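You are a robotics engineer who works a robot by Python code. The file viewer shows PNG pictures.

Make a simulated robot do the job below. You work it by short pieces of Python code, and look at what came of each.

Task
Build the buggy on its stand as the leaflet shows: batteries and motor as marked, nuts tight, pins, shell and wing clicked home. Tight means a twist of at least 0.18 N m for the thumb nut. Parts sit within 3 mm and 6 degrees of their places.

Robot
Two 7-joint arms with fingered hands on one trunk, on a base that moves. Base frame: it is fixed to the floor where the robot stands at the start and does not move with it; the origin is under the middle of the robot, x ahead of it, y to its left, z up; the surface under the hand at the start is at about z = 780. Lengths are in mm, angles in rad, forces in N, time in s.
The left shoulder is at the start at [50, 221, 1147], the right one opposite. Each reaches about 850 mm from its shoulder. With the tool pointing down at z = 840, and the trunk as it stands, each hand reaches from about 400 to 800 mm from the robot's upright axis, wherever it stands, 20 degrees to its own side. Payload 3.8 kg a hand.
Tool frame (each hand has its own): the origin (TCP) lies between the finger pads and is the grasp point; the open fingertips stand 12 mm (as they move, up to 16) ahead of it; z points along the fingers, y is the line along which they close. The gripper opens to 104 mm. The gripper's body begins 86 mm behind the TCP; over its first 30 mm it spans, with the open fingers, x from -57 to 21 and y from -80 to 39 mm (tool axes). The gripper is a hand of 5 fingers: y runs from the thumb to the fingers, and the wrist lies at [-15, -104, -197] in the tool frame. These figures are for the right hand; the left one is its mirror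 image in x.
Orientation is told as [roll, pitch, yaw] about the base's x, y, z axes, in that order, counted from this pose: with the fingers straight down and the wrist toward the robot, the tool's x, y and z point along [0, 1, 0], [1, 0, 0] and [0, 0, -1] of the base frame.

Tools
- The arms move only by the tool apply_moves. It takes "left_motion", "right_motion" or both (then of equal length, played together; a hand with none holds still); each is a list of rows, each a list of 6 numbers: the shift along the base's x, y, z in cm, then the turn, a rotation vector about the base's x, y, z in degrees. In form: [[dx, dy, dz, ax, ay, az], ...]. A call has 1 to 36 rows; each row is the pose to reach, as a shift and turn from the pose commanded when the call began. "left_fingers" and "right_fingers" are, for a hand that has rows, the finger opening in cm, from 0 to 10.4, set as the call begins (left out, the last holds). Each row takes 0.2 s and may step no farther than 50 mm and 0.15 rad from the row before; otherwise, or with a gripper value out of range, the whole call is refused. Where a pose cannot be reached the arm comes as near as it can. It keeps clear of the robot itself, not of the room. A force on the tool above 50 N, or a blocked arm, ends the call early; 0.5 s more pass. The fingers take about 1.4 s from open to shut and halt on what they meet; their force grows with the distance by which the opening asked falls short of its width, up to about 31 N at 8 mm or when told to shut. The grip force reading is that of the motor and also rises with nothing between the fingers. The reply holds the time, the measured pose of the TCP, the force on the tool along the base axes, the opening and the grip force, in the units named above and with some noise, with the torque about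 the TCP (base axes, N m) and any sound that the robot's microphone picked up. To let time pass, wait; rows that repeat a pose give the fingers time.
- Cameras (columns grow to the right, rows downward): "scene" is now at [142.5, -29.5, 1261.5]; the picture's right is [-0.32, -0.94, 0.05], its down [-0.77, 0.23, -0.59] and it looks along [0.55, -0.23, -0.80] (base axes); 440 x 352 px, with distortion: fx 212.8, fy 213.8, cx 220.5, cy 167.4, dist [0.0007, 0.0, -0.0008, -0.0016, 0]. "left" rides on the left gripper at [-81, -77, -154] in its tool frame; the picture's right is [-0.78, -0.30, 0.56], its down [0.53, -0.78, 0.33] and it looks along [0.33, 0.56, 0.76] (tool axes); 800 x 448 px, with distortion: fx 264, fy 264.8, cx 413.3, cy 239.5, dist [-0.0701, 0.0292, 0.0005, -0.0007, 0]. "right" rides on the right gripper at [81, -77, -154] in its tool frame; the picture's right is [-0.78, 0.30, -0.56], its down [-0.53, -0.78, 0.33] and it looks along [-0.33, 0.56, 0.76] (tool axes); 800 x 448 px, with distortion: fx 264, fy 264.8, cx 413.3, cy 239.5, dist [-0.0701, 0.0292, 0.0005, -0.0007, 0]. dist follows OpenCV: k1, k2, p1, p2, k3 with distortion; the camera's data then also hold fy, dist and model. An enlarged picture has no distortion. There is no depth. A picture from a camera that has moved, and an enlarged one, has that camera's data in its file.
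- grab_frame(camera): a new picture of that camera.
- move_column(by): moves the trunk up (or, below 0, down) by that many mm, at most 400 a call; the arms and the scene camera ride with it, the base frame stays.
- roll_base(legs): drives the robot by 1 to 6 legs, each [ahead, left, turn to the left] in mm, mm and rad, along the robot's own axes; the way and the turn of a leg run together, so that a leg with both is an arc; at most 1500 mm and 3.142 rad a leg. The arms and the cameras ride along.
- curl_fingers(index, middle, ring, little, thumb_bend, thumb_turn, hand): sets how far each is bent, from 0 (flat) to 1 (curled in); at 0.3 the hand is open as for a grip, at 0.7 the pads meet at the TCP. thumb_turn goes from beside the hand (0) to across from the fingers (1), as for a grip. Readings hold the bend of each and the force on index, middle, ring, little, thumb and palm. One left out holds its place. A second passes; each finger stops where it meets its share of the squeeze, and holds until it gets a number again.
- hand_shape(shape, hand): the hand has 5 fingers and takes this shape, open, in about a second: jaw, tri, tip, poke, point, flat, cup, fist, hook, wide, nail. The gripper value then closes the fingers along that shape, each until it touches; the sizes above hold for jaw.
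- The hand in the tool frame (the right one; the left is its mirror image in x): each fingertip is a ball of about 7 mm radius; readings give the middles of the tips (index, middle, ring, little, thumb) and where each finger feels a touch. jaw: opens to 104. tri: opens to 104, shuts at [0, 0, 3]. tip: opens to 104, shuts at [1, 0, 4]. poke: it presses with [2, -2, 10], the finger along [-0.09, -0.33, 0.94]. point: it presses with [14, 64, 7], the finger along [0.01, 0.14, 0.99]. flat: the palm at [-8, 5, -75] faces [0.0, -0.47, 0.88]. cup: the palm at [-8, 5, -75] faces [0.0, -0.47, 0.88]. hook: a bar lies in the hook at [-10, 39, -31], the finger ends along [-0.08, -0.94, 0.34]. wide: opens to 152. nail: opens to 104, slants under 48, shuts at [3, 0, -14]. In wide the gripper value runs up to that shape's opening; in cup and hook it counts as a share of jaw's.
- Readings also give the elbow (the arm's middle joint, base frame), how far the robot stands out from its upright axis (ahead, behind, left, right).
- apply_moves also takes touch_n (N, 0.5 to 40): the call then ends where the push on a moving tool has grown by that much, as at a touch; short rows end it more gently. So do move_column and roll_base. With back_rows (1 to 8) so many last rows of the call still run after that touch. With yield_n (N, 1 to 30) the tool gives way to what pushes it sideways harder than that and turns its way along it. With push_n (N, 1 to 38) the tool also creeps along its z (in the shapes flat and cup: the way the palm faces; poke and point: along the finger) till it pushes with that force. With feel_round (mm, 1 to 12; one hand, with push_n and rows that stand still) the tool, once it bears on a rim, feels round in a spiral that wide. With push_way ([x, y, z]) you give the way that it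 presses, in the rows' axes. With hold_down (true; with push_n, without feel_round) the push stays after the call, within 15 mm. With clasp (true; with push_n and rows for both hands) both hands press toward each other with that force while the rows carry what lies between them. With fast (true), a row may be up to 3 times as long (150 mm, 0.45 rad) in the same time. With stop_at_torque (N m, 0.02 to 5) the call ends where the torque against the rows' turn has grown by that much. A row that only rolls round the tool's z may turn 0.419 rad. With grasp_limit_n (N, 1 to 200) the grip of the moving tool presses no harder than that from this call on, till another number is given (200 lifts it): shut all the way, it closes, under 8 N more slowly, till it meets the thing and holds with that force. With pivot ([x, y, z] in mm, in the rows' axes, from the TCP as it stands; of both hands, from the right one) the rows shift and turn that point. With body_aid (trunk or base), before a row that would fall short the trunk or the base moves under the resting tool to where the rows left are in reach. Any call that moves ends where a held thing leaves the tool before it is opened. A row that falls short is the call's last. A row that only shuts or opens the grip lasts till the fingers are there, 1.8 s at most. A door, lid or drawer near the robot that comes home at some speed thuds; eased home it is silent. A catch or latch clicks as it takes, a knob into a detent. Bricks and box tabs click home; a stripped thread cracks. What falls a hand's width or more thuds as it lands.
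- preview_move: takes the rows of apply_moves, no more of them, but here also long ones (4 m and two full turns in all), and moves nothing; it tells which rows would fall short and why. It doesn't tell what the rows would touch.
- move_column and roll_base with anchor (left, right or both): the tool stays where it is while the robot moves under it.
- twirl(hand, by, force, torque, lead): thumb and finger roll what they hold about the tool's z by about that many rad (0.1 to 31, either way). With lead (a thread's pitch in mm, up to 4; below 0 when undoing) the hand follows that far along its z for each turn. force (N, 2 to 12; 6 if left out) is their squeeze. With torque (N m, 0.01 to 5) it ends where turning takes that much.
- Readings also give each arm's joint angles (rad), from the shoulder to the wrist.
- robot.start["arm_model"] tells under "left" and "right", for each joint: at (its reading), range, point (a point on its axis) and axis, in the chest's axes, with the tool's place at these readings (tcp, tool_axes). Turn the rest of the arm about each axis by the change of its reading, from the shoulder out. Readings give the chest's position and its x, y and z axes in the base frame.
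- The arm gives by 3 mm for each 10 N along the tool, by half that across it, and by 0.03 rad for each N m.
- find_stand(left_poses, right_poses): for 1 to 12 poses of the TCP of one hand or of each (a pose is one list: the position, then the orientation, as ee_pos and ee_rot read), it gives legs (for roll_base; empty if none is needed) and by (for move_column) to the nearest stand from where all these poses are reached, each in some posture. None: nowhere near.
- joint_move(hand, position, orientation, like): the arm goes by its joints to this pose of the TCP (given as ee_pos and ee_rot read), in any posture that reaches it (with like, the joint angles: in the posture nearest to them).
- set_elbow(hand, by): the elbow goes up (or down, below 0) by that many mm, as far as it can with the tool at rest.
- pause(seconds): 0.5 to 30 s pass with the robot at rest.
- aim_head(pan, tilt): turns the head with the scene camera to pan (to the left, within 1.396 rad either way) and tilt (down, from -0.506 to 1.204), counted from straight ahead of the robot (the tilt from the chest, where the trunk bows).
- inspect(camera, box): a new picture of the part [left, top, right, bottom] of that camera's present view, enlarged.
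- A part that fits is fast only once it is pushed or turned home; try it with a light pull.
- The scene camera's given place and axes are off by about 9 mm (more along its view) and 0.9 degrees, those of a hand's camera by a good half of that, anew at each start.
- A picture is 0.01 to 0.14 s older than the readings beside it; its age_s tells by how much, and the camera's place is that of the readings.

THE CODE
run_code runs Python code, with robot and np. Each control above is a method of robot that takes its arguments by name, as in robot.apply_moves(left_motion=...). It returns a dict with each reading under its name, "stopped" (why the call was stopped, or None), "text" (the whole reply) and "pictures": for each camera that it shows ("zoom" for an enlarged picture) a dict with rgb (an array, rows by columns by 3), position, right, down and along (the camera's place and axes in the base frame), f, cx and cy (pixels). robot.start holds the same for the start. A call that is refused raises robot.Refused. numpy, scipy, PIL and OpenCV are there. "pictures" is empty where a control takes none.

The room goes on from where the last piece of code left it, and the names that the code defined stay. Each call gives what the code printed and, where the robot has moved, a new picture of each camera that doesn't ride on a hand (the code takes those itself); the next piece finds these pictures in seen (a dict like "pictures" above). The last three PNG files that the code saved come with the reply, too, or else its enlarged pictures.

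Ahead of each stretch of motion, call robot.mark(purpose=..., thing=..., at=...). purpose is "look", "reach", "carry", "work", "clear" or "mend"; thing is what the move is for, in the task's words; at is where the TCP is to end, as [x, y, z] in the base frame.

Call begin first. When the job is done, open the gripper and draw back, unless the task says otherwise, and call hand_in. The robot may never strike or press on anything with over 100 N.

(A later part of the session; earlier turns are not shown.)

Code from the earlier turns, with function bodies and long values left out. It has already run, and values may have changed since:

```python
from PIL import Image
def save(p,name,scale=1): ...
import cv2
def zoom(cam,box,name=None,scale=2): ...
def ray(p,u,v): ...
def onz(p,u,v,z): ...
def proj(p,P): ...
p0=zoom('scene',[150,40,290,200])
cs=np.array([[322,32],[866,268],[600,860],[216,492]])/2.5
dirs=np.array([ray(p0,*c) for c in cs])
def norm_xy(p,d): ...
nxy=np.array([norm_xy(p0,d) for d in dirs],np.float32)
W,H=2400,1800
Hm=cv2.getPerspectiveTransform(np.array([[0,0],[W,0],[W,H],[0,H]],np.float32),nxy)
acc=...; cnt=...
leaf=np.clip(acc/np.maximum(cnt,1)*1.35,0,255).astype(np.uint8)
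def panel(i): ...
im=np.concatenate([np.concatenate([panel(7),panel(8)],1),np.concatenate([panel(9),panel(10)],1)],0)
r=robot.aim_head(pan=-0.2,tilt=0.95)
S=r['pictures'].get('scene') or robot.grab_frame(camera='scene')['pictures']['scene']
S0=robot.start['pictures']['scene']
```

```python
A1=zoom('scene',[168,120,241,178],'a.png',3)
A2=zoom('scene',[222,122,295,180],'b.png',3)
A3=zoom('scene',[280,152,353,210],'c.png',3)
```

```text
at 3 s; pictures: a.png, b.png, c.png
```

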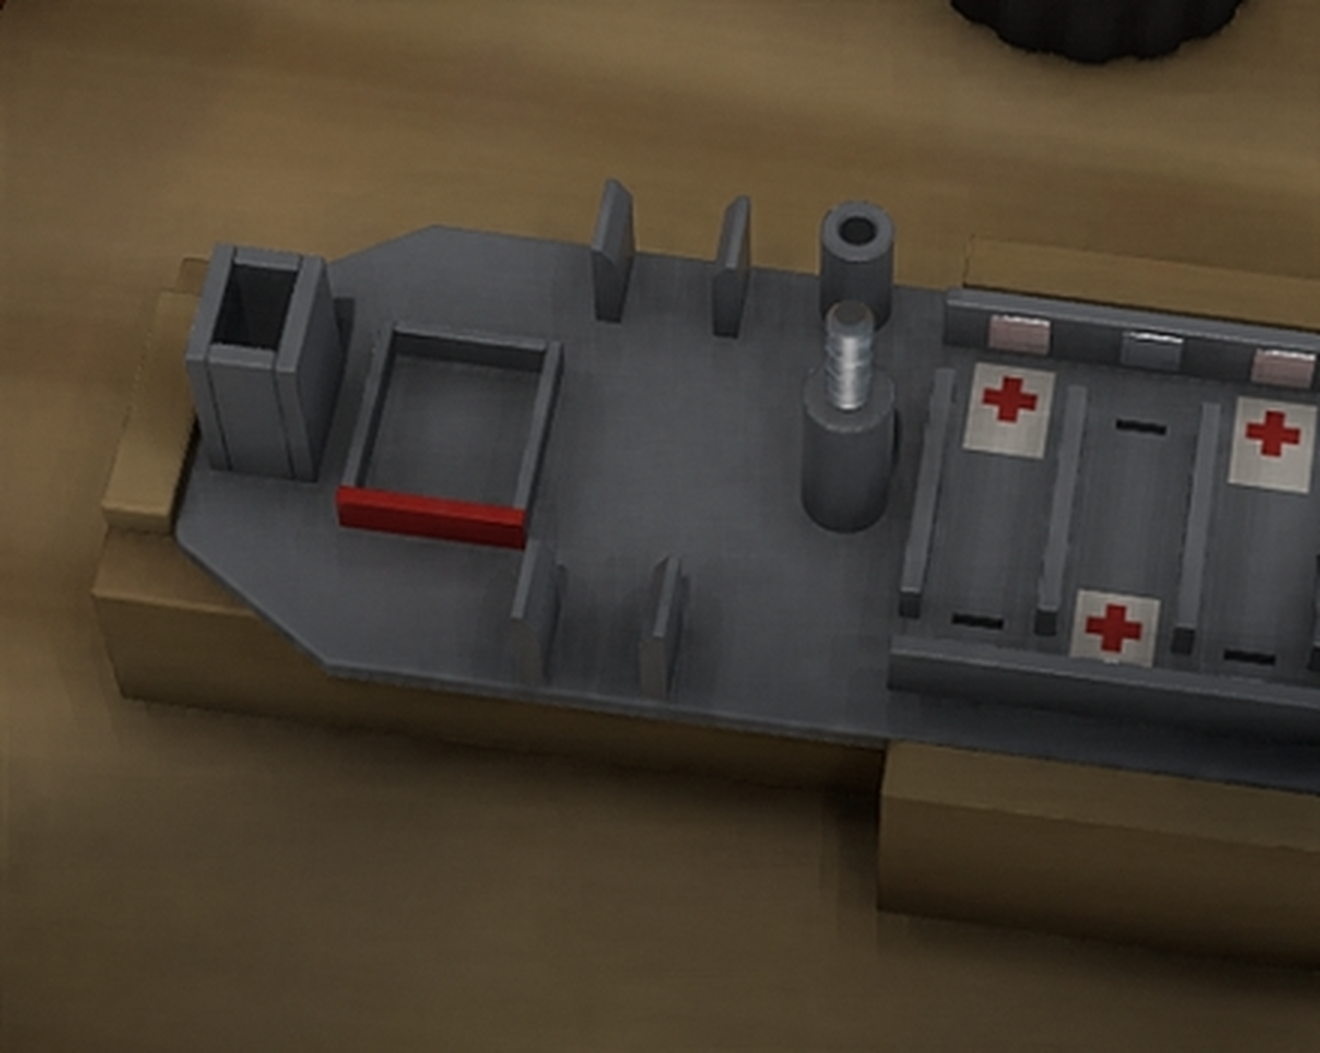

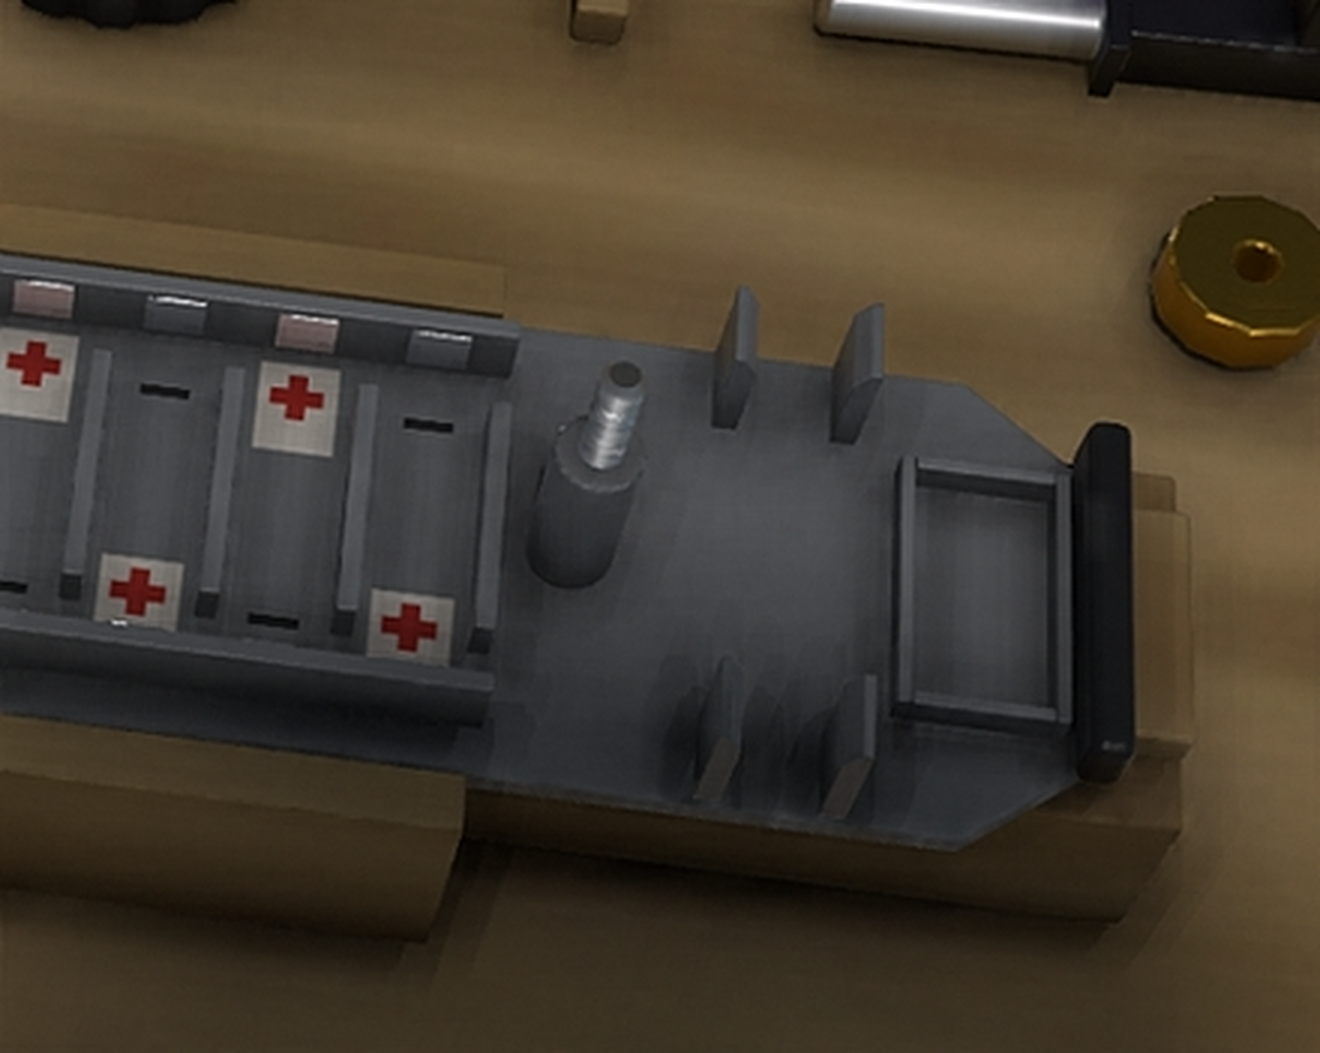

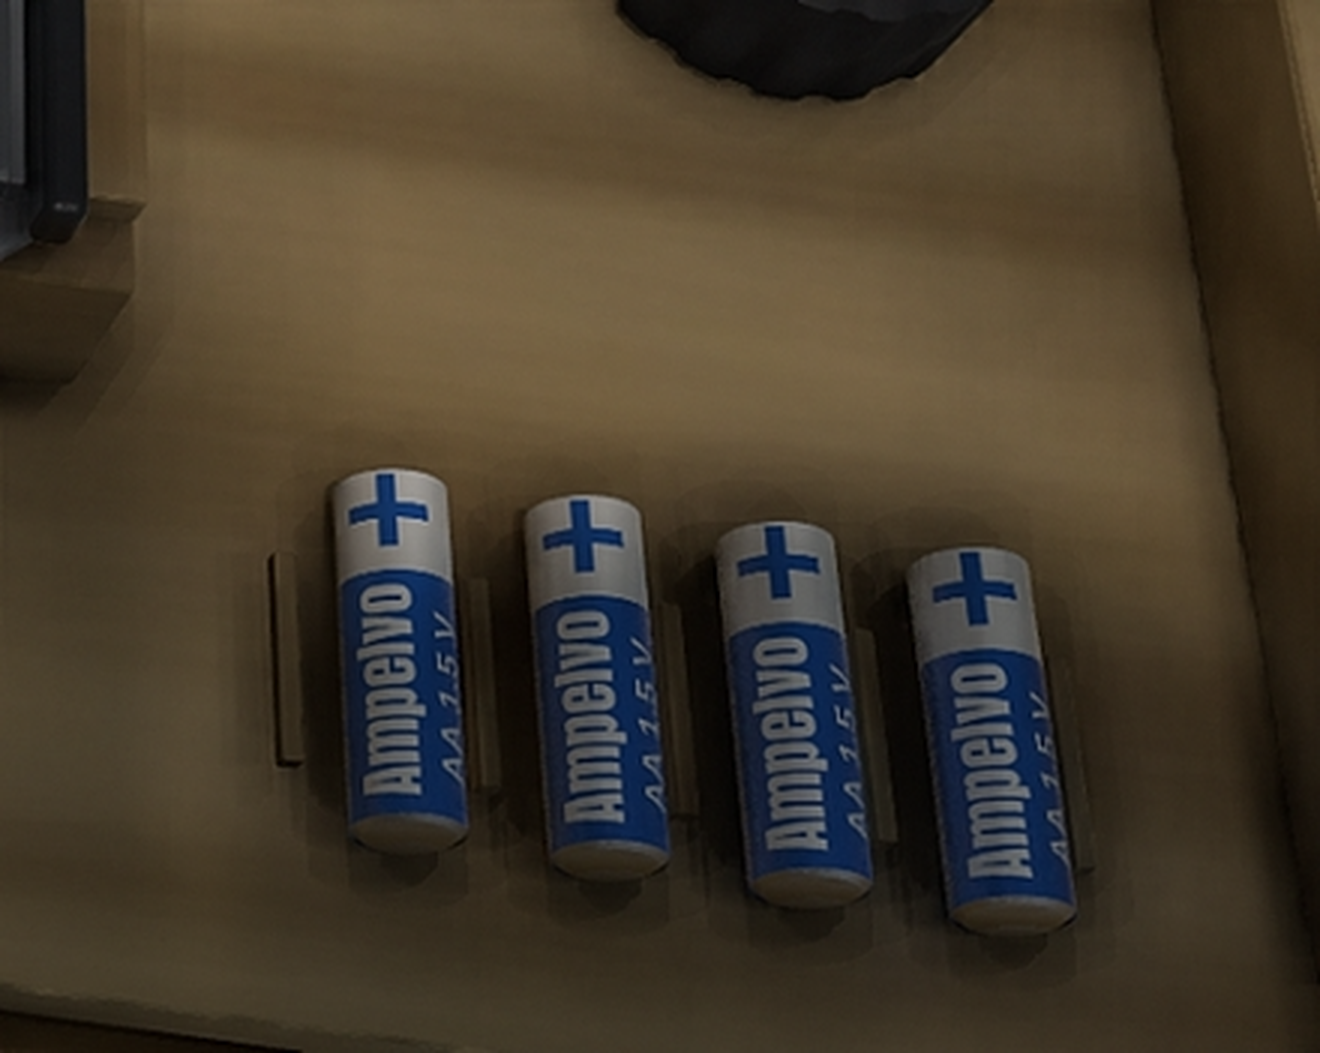

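```python
A4=zoom('scene',[278,68,351,126],'a.png',3)
A5=zoom('scene',[262,105,342,165],'b.png',3)
A6=zoom('scene',[195,70,285,135],'c.png',3)
```

```text
at 3 s; pictures: a.png, b.png, c.png
```

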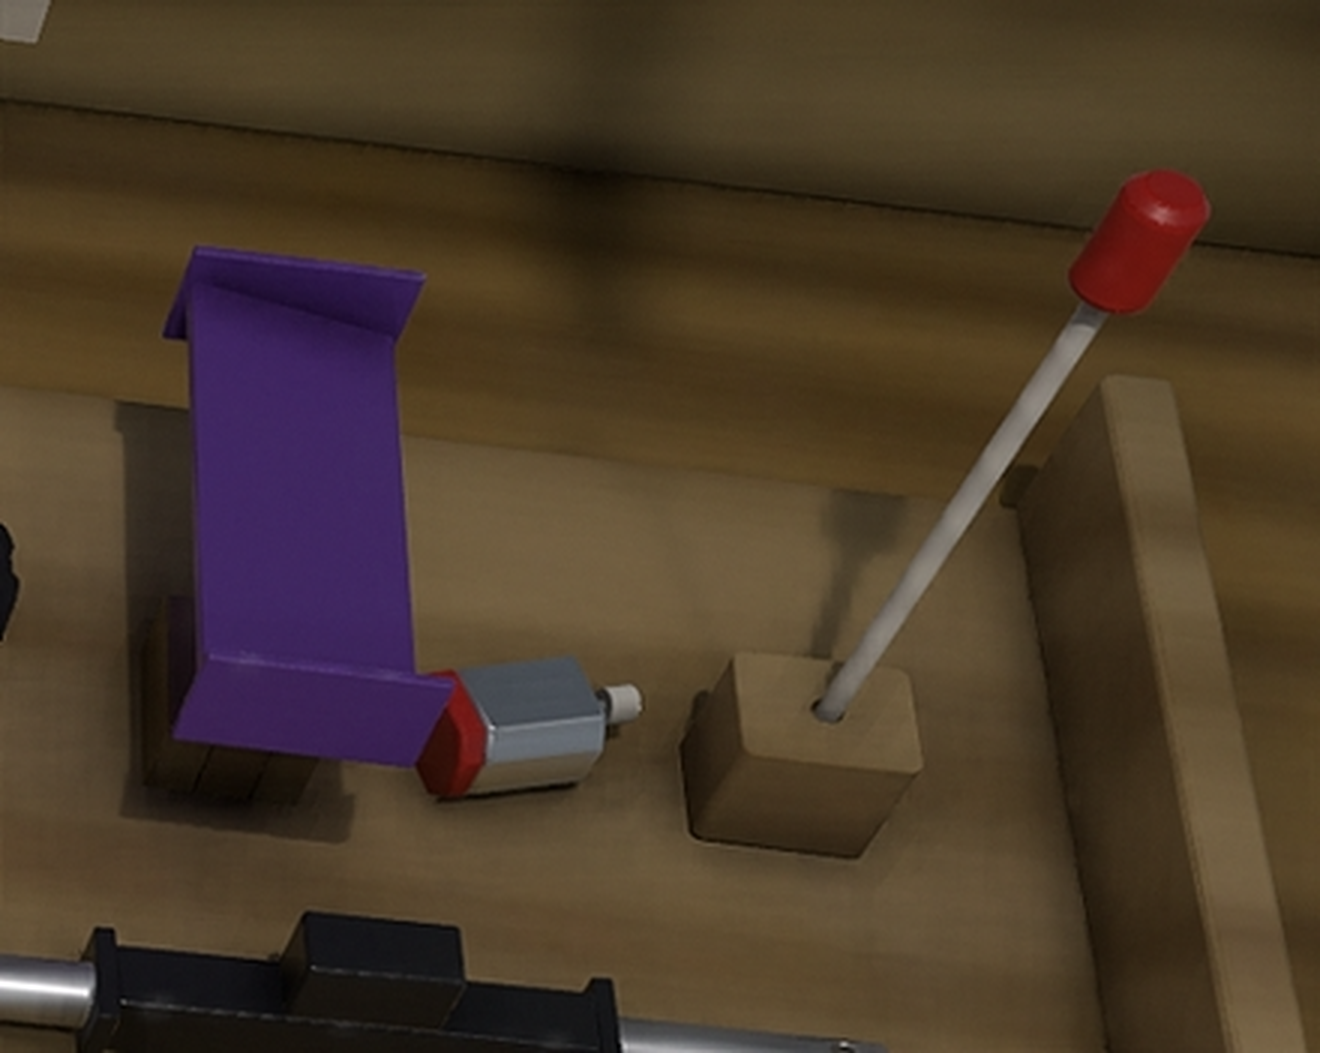

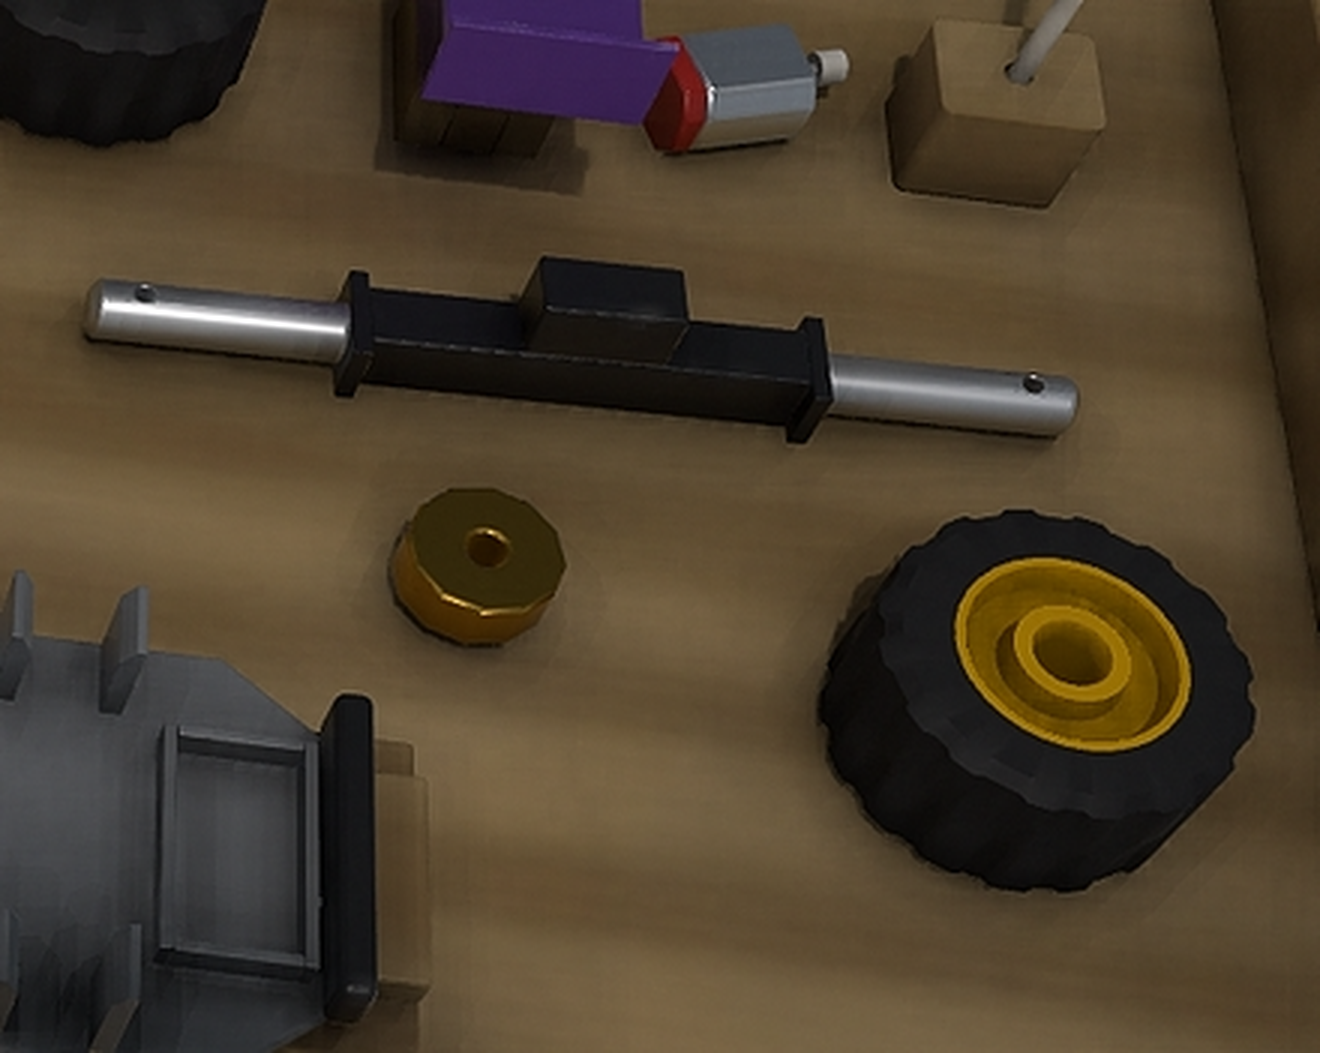

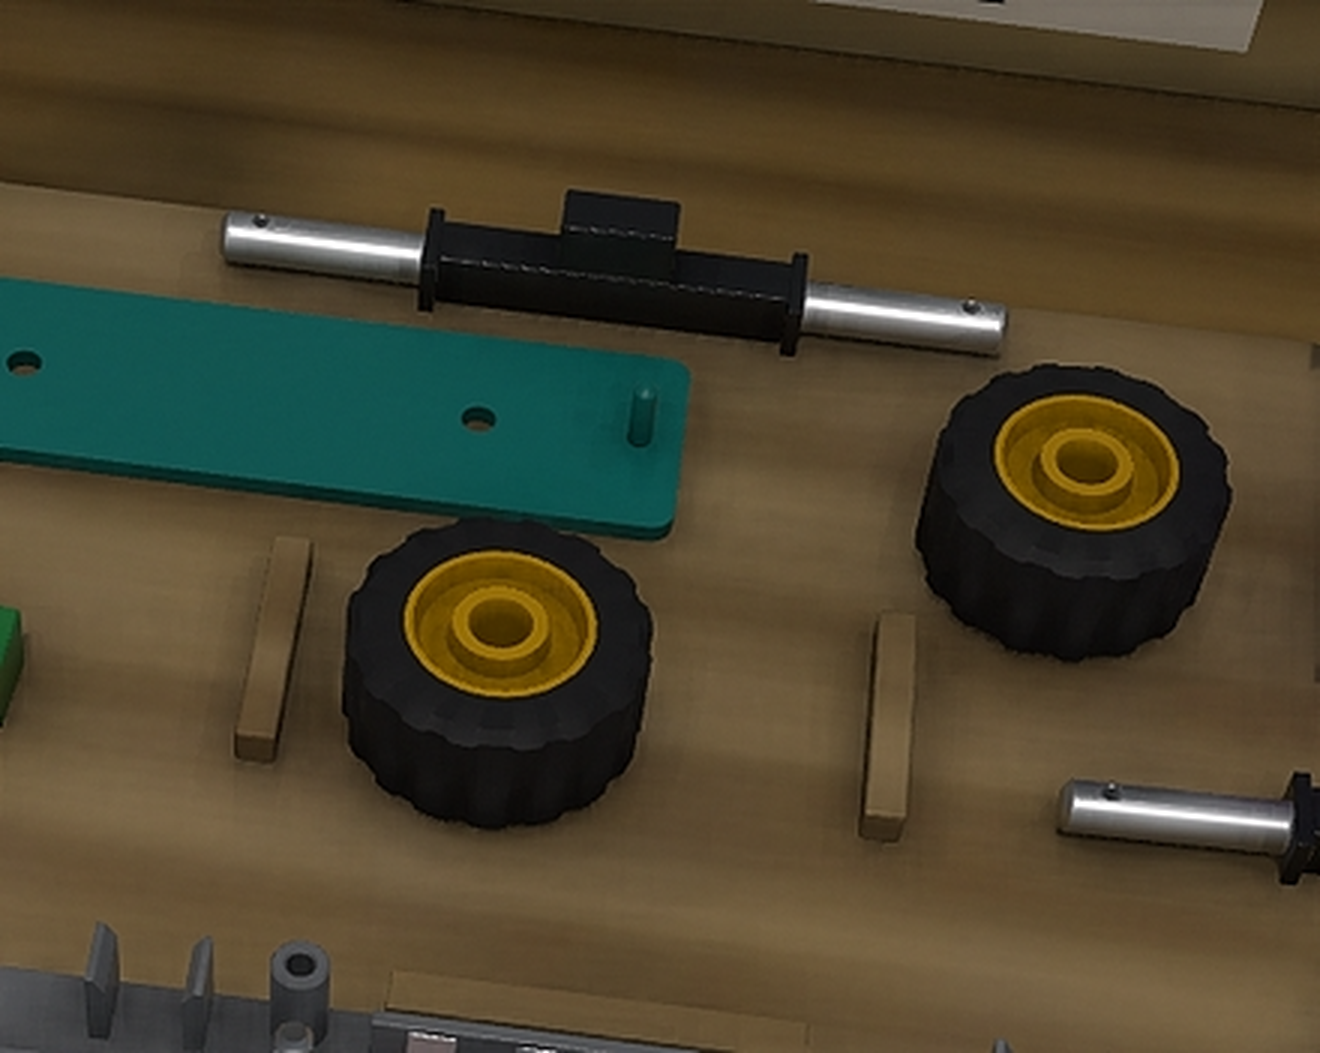

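```python
L1=zoom('left',[550,275,710,365],'a.png',2)
L2=zoom('left',[660,275,799,365],'b.png',2)
L3=zoom('left',[500,150,740,285],'c.png',2)
print(L1['f'],L1['rgb'].shape,L1['position'])
```

```text
1237.0 (448, 800, 3) [ 390.4  -23.1 1282.8]
at 3 s; pictures: a.png, b.png, c.png
```

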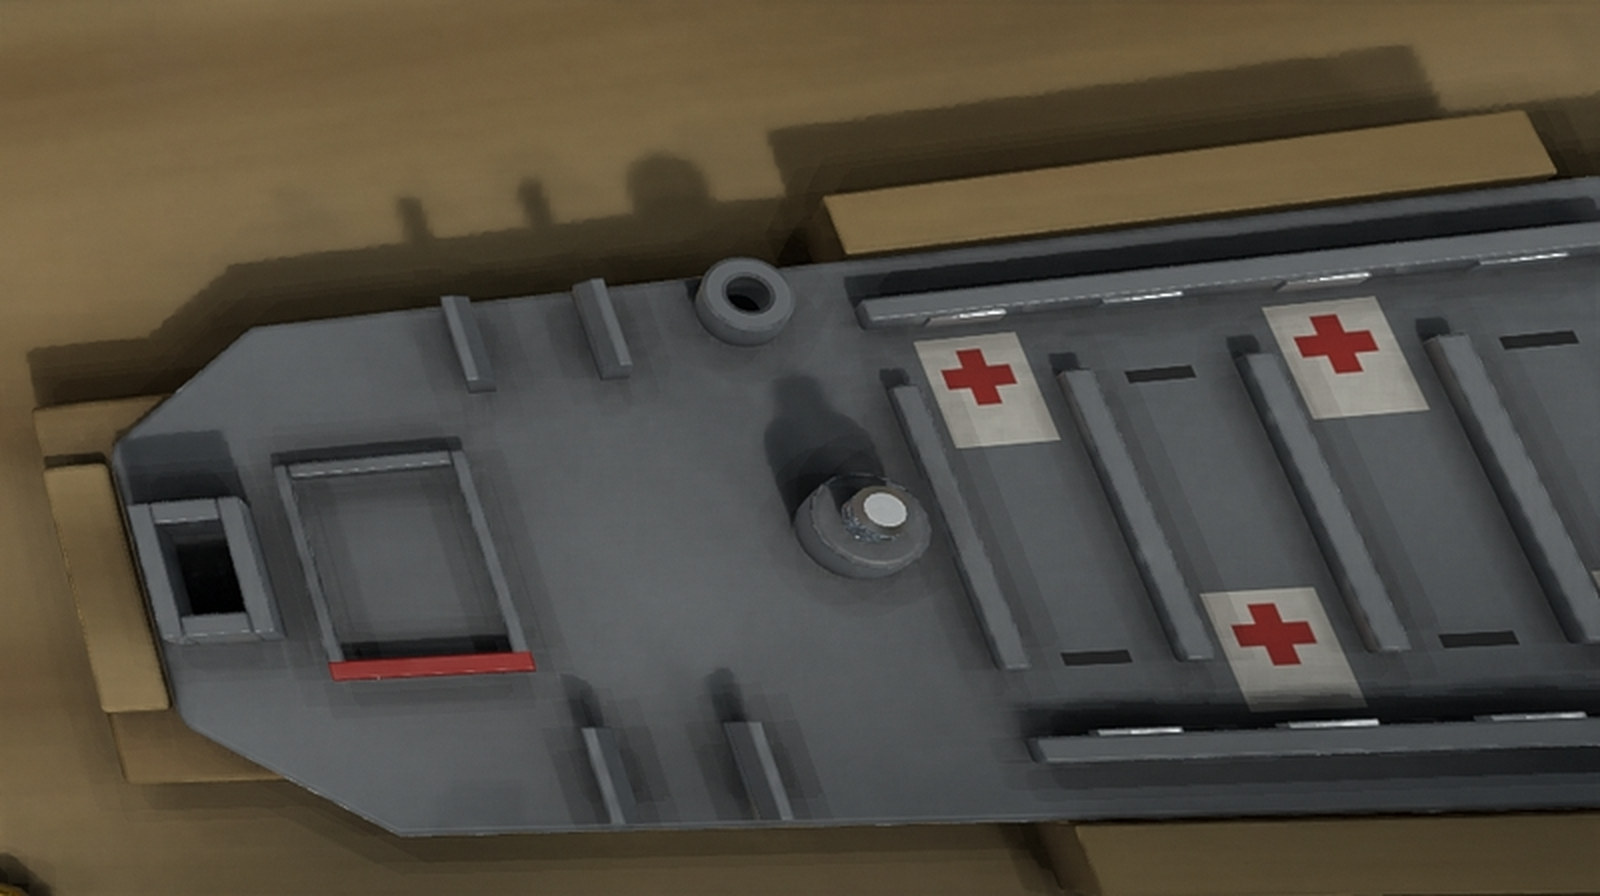

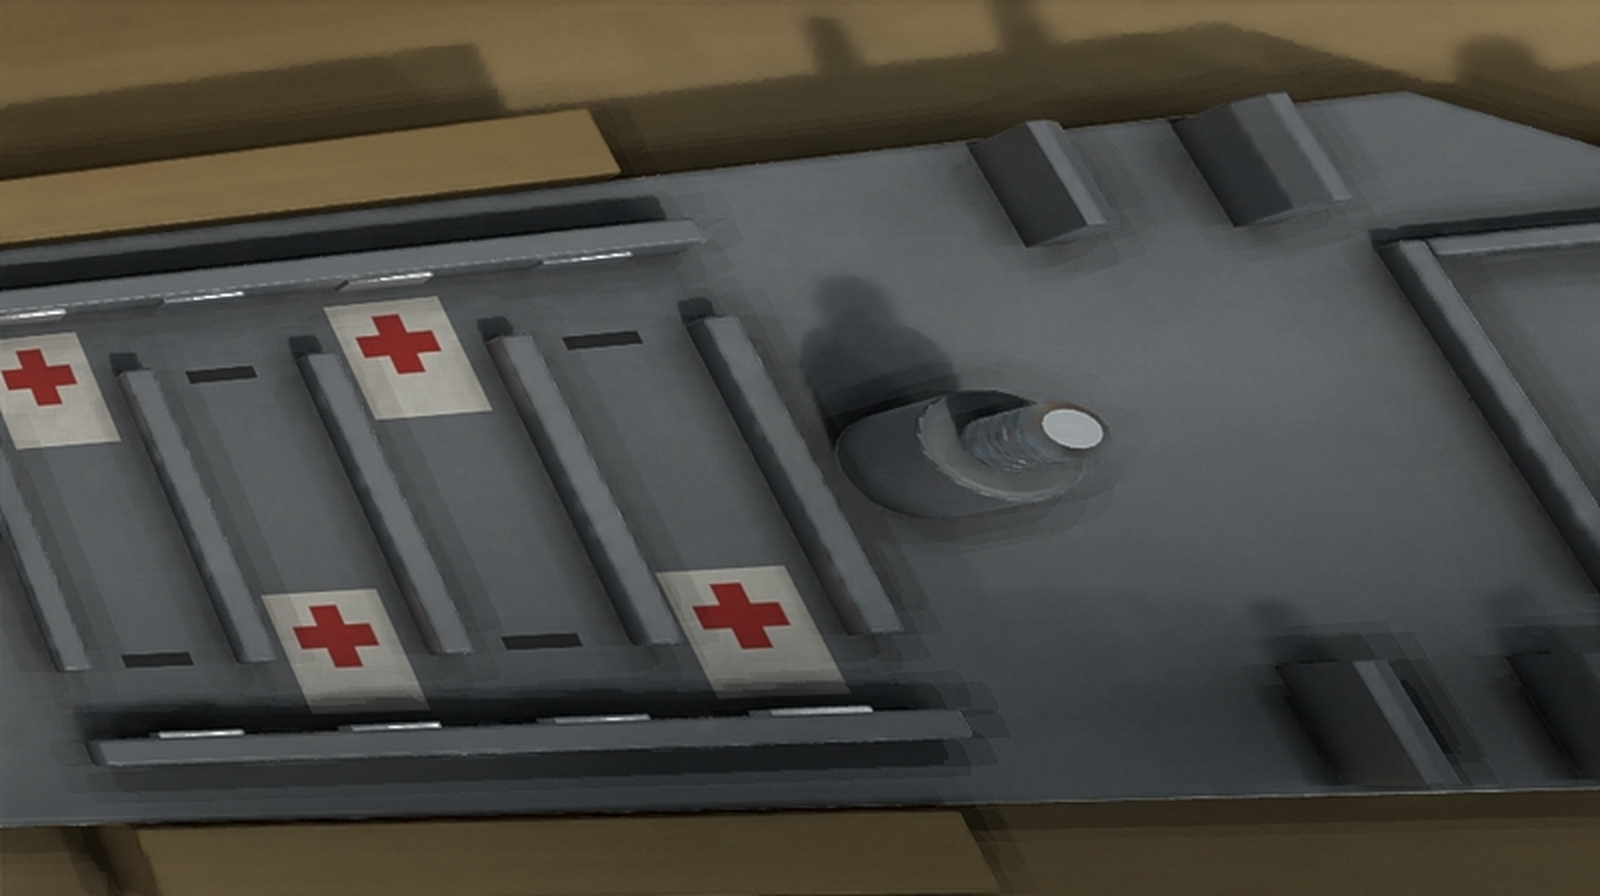

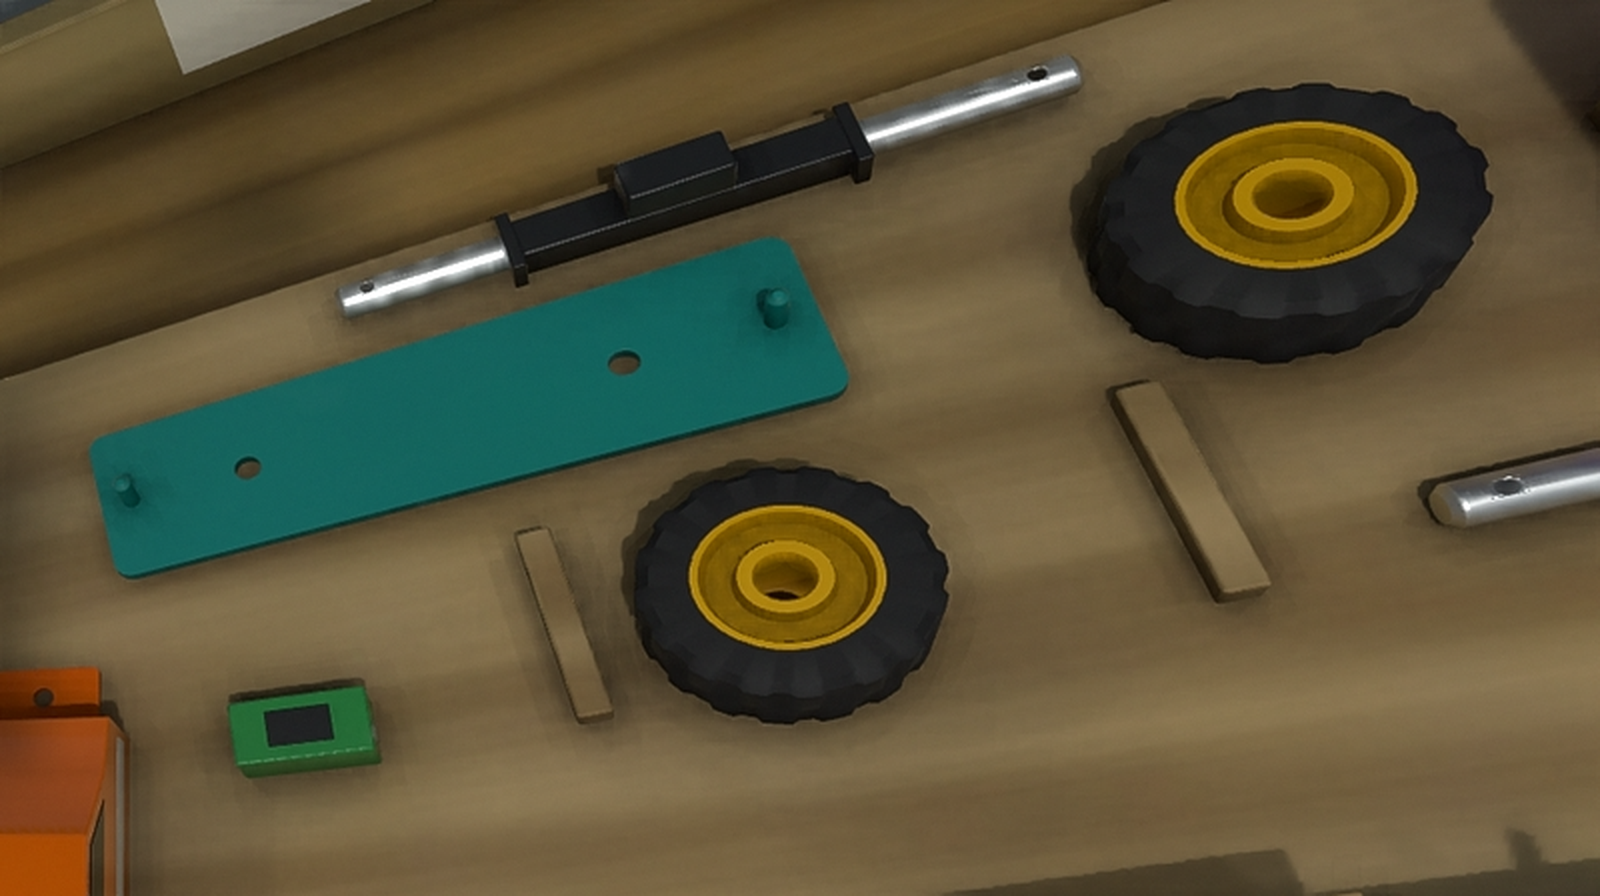

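```python
R1=zoom('right',[0,270,200,447],'a.png',2)
R2=zoom('right',[190,290,410,440],'b.png',2)
R3=zoom('right',[70,130,320,300],'c.png',2)
print(R1['f'],R1['rgb'].shape,R1['position'])
```

```text
638.9 (448, 800, 3) [ 437.9 -255.6 1220.9]
at 3 s; pictures: a.png, b.png, c.png
```

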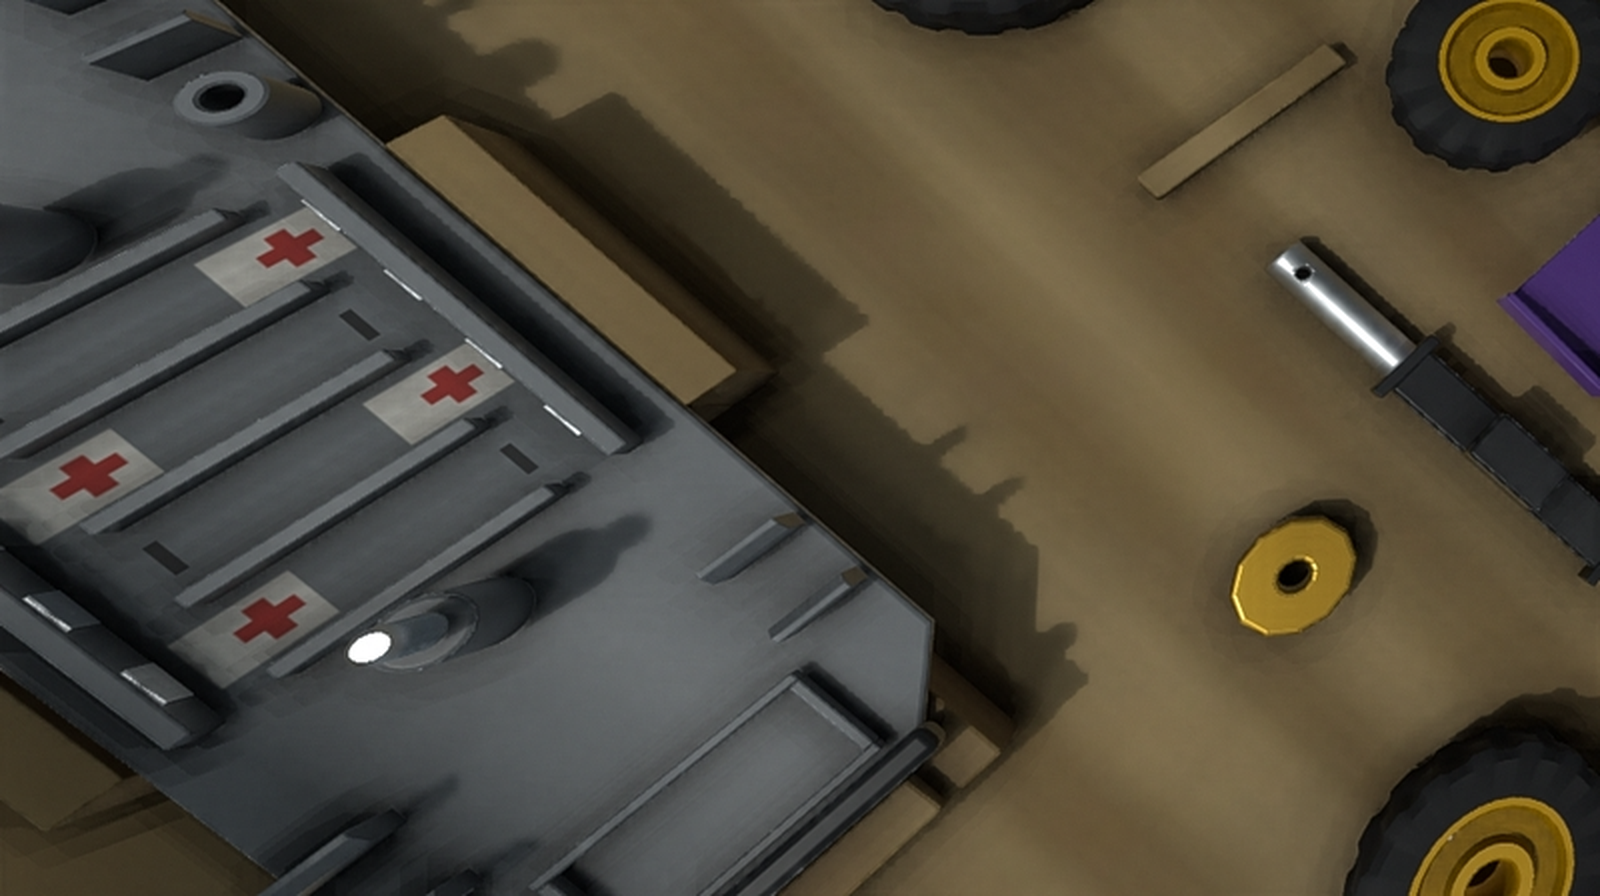

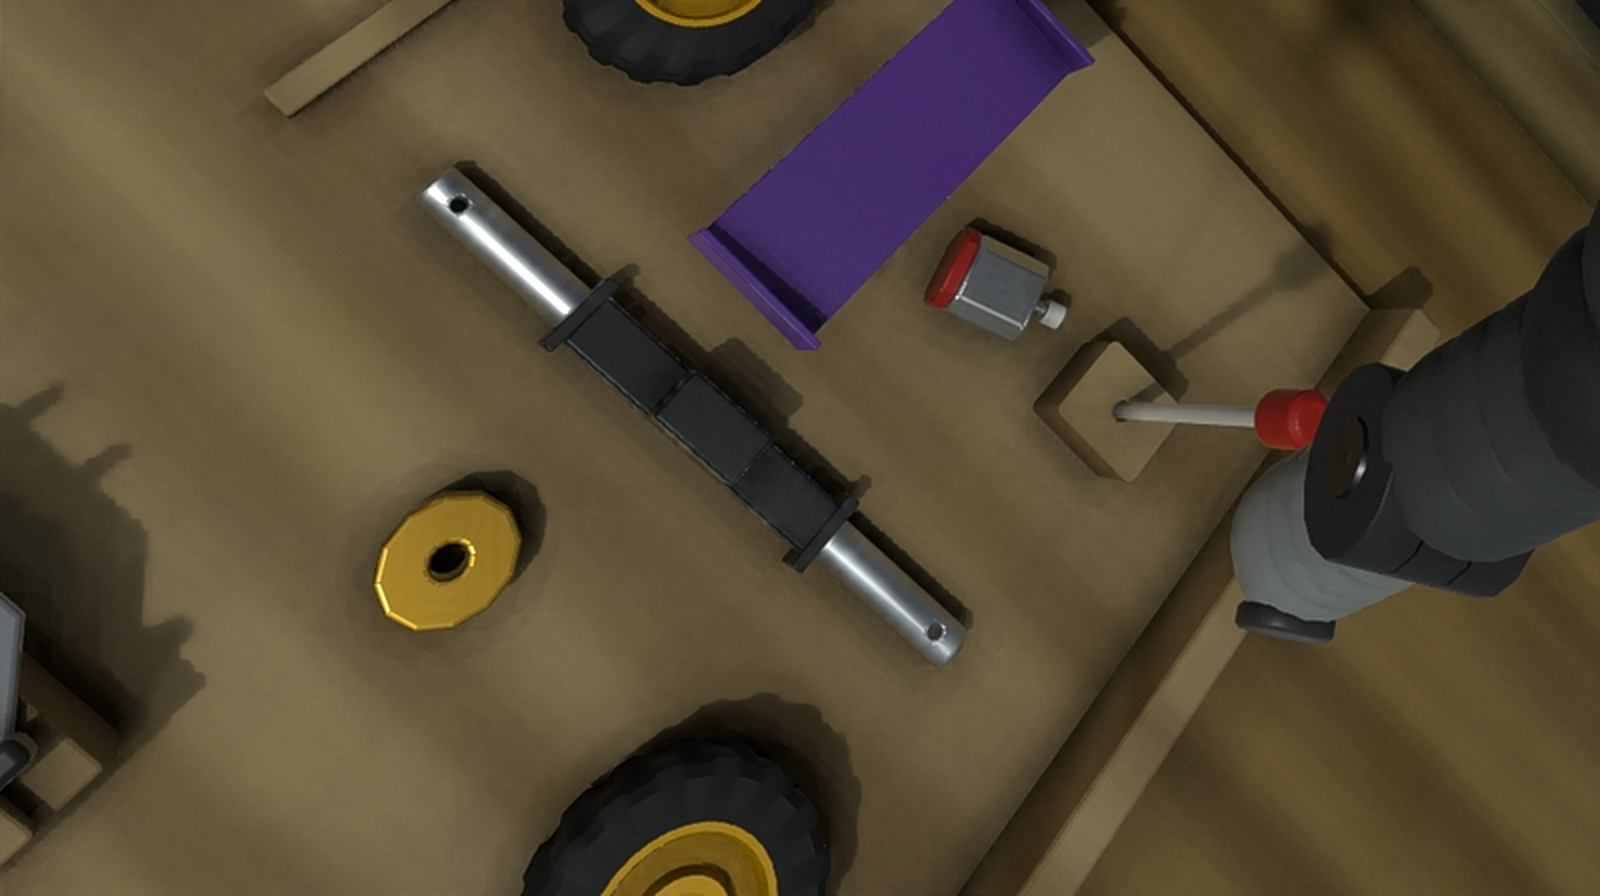

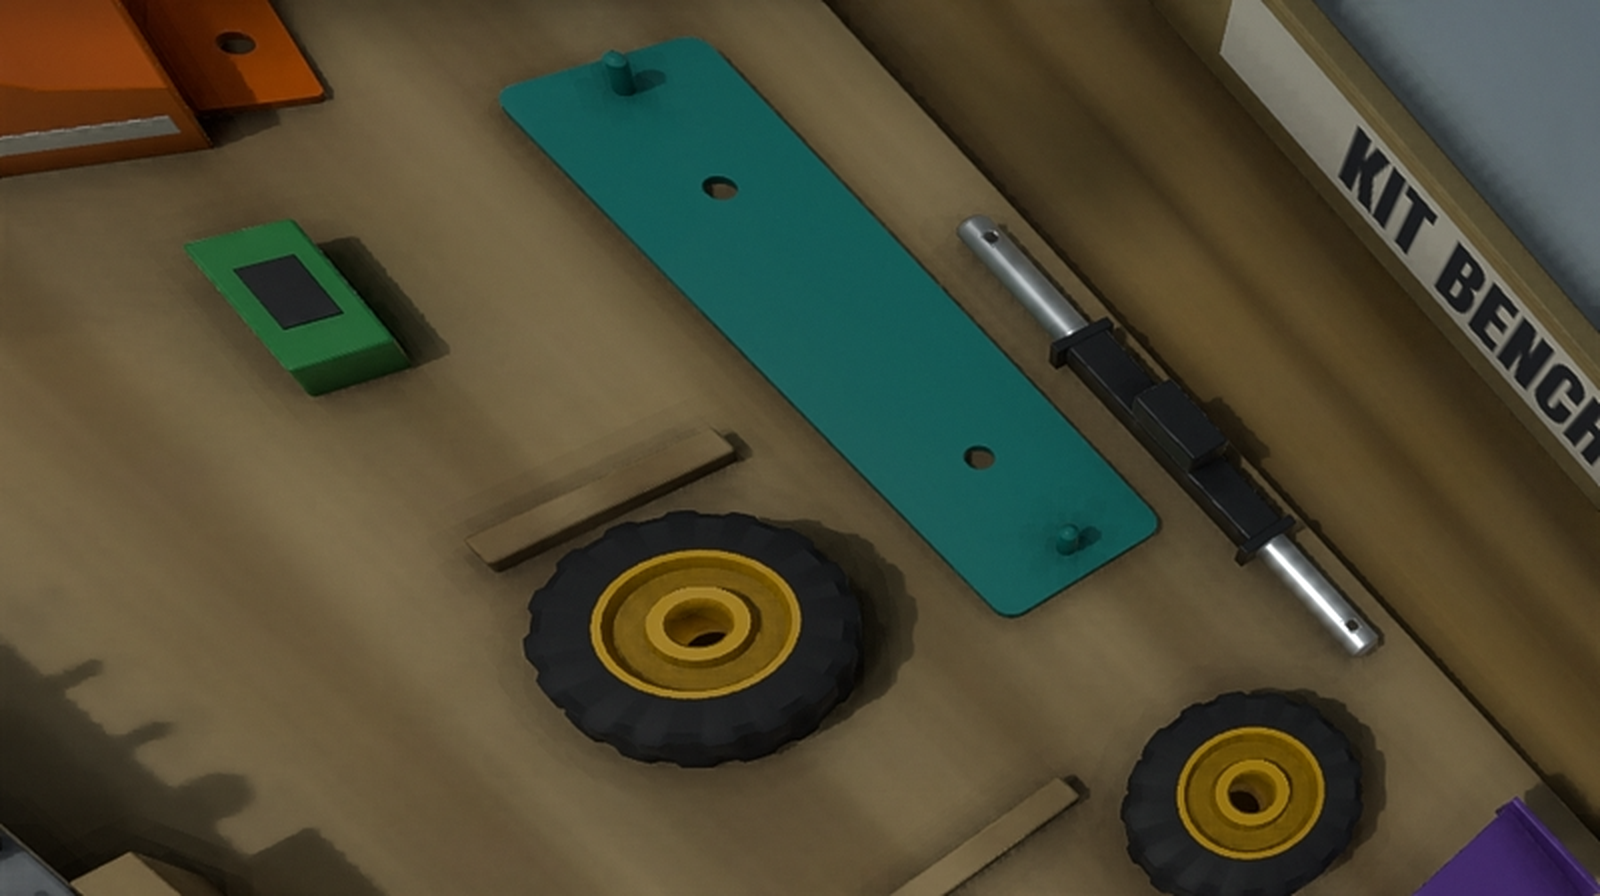

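```python
from scipy.optimize import least_squares
from scipy.spatial.transform import Rotation as Rot
for p in (A1,A2,A3,A4,A5,A6): p['cam']='scene'
for p in (L1,L2,L3): p['cam']='left'
for p in (R1,R2,R3): p['cam']='right'
CORR={c:np.zeros(6) for c in ('scene','left','right')}
def campose(p,corr=None):
    c=(corr or CORR)[p['cam']]
    Rm=np.array([p['right'],p['down'],p['along']],float).T
    U,_,Vt=np.linalg.svd(Rm); Rm=U@Vt
    return np.array(p['position'],float)+Rm@c[:3], Rm@Rot.from_rotvec(c[3:]).as_matrix()
def cor(p):
    o,Rm=campose(p); q=dict(p); q['position']=o; q['right'],q['down'],q['along']=Rm.T; return q
OBS=[]
def add(p,s,**kw):
    for n,(u,v) in kw.items(): OBS.append((p,n,(u+0.5)/s-0.5,(v+0.5)/s-0.5))
add(A1,3,p1=(1009,399),p2=(1113,628),p3=(1273,433),m1=(977,621),m2=(1141,427),m3=(1249,657),studL=(849,319),asock=(857,230))
add(A2,3,p1=(33,363),p2=(138,592),p3=(296,397),p4=(408,626),m2=(165,391),m3=(273,621),m4=(428,425),studR=(625,375),nut2=(1257,261))
add(A5,3,nut2=(488,547),ax2L=(146,292),ax2R=(1034,382),ahole=(1020,72))
add(A6,3,ax1L=(261,219),ax1R=(971,305),dhL=(24,362),dhR=(478,418),w2=(500,622),w3=(1087,461),ax2L=(1112,791))
add(L1,2,p1=(978,376),p2=(1274,634),p3=(1336,343),m1=(1096,658),m2=(1161,374),m3=(1478,639),m4=(1539,340),studL=(884,509),asock=(748,293))
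add(L2,2,p4=(741,615),studR=(1072,428),p3=(398,343))
add(L3,2,ax1L=(367,287),ax1R=(1037,73),dhL=(247,467),dhR=(624,362),w2=(785,576),w3=(1293,193),ax2L=(1508,486))
add(R1,2,p1=(289,247),p2=(90,477),p3=(452,383),p4=(269,618),m2=(359,324),m3=(166,558),m4=(518,458),studR=(369,647),asock=(220,97),nut2=(1296,574),ax2L=(1302,272),w3=(1507,60))
add(R2,2,ax2L=(458,204),ax2R=(935,631),nut2=(449,561),ahole=(1123,410))
add(R3,2,dhL=(719,187),dhR=(979,457),ax1L=(991,236),ax1R=(1352,624),w2=(698,623),w3=(1251,792))
def tri(obs):
    A=np.zeros((3,3)); b=np.zeros(3)
    for p,u,v in obs:
        q=cor(p); d=ray(q,u,v); M=np.eye(3)-np.outer(d,d); A+=M; b+=M@q['position']
    return np.linalg.solve(A,b)
PT={}
def bundle(verbose=True):
    global CORR
    names=sorted({o[1] for o in OBS}); 
    names=[n for n in names if len({tuple(np.round(o[0]['position'],-1)) for o in OBS if o[1]==n})>1]
    ob=[o for o in OBS if o[1] in names]
    X0=np.array([tri([(o[0],o[2],o[3]) for o in ob if o[1]==n]) for n in names])
    cams=['scene','left','right']
    sig={'scene':[4,4,7,.009,.009,.009],'left':[2.5,2.5,4,.005,.005,.005],'right':[2.5,2.5,4,.005,.005,.005]}
    def res(x):
        corr={c:x[6*i:6*i+6] for i,c in enumerate(cams)}; X=x[18:].reshape(-1,3); out=[]; cache={}
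        for p,n,u,v in ob:
            if id(p) not in cache: cache[id(p)]=campose(p,corr)
            o,Rm=cache[id(p)]; c=Rm.T@(X[names.index(n)]-o)
            out+= [(c[0]/c[2]-(u-p['cx'])/p['f'])*c[2]/0.25,(c[1]/c[2]-(v-p['cy'])/p['f'])*c[2]/0.25]
        for c in cams: out+=list(corr[c]/np.array(sig[c]))
        return np.array(out)
    s=least_squares(res,np.r_[np.concatenate([CORR[c] for c in cams]),X0.ravel()],x_scale='jac')
    CORR={c:s.x[6*i:6*i+6] for i,c in enumerate(cams)}
    for n,X in zip(names,s.x[18:].reshape(-1,3)): PT[n]=X
    r=s.fun[:-18].reshape(-1,2)*0.25
    if verbose:
        print('rms mm',np.sqrt((r**2).mean()).round(3))
        for c in cams: print(c,CORR[c][:3].round(1),np.degrees(CORR[c][3:]).round(2))
        for o,e in zip(ob,r):
            if np.hypot(*e)>0.6: print('big',o[0]['cam'],o[1],e.round(2))
bundle()
for n in PT: print(n,PT[n].round(1))
```

```text
rms mm 0.095
scene [ 8.4  5.4 -6.5] [ 0.41  0.22 -0.35]
left [ 1.  -1.4 -4.2] [ 0.54 -0.02  0.1 ]
right [-3.4 -4.6  2. ] [-0.41 -0.35 -0.05]
big right w3 [ 0.41 -0.45]
ahole [ 486.4 -405.7  817.7]
asock [429.6 -85.3 847.4]
ax1L [ 646.  -118.3  809.6]
ax1R [ 598.7 -256.8  809.5]
ax2L [ 471.7 -246.5  809.4]
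ax2R [ 429.1 -386.4  809.1]
dhL [620.4 -65.1 802.9]
dhR [ 590.7 -152.6  802.5]
m1 [378.1 -91.5 830.4]
m2 [ 404.1 -119.2  830.2]
m3 [ 366.7 -125.2  830.1]
m4 [ 392.7 -152.7  830.2]
nut2 [ 412.3 -284.4  810. ]
p1 [ 411.5 -102.7  830.3]
p2 [ 374.1 -108.9  830. ]
p3 [ 400.1 -136.3  830.2]
p4 [ 362.8 -142.3  830.3]
studL [400.4 -78.6 868.8]
studR [ 370.5 -166.   870. ]
w2 [ 517.1 -139.4  824.2]
w3 [ 538.5 -259.   824.5]
at 3 s; pictures: none, as the robot has not moved
```

```python
from PIL import ImageDraw
def setframe():
    global O,TH,RT
    O=(PT['studL']+PT['studR'])/2; O[2]=0
    d=(PT['p1']-PT['m4'])+(PT['m1']-PT['p4'])+(PT['studL']-PT['studR'])*2
    TH=np.arctan2(d[1],d[0])-np.pi/2
    RT=Rot.from_rotvec([0,0,TH]).as_matrix()
setframe()
def W(a,b=None,z=None):
    v=np.array(a,float) if b is None else np.array([a,b,z],float)
    return O+v@RT.T
def T(P): return (np.array(P,float)-O)@RT
print(O,np.degrees(TH))
for n in PT: print(n,T(PT[n]).round(1))
def ortho(ps,a0,a1,b0,b1,z,s=8,grid=10,gain=1.5):
    if isinstance(ps,dict): ps=[ps]
    aa=a1-(np.arange(int((a1-a0)*s))+.5)/s; bb=b1-(np.arange(int((b1-b0)*s))+.5)/s
    B,A=np.meshgrid(bb,aa); P=W(np.stack([A.ravel(),B.ravel(),np.full(A.size,z)],1))
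    out=np.zeros(A.shape+(3,),np.uint8)
    for p in ps[::-1]:
        uv=proj(cor(p),P).reshape(A.shape+(2,)).astype(np.float32)
        w=cv2.remap(p['rgb'],uv[...,0],uv[...,1],cv2.INTER_CUBIC)
        m=(uv[...,0]>0)&(uv[...,0]<p['rgb'].shape[1]-1)&(uv[...,1]>0)&(uv[...,1]<p['rgb'].shape[0]-1)
        out[m]=w[m]
    im=Image.fromarray(np.clip(out*gain,0,255).astype(np.uint8)); d=ImageDraw.Draw(im,'RGBA')
    if grid:
        for a in np.arange(np.ceil(a0/grid)*grid,a1,grid):
            y=(a1-a)*s; d.line([(0,y),(im.width,y)],fill=(0,255,255,70)); d.text((2,y),'%d'%a,fill=(255,255,0,255))
        for b in np.arange(np.ceil(b0/grid)*grid,b1,grid):
            x=(b1-b)*s; d.line([(x,0),(x,im.height)],fill=(0,255,255,70)); d.text((x+2,2),'%d'%b,fill=(255,255,0,255))
    return im
ortho([L1,L2],-50,50,-10,150,830.2,s=10).save('a.png')
ortho([L2,R1],-50,50,-140,20,830.2,s=10).save('b.png')
ortho([A1,A2],-60,70,-140,150,830.2,s=6).save('c.png')
```

```text
[ 385.45800045 -122.29803439    0.        ] -18.830401454178077
ahole [ 187.  -235.6  817.7]
asock [ 29.8  49.3 847.4]
ax1L [245.3  87.9 809.6]
ax1R [245.3 -58.5 809.5]
ax2L [121.7 -89.7 809.4]
ax2R [ 126.5 -235.9  809.1]
dhL [203.9 130.  802.9]
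dhR [204.   37.5 802.5]
m1 [-16.9  26.7 830.4]
m2 [ 16.6   8.9 830.2]
m3 [-16.8  -8.8 830.1]
m4 [ 16.6 -26.4 830.2]
nut2 [  77.7 -144.8  810. ]
p1 [ 18.3  26.9 830.3]
p2 [-15.1   9.  830. ]
p3 [ 18.4  -8.6 830.2]
p4 [-15.  -26.3 830.3]
studL [  0.   46.2 868.8]
studR [ -0.  -46.2 870. ]
w2 [130.1  26.3 824.2]
w3 [188.9 -80.  824.5]
at 3 s; pictures: a.png, b.png, c.png
```

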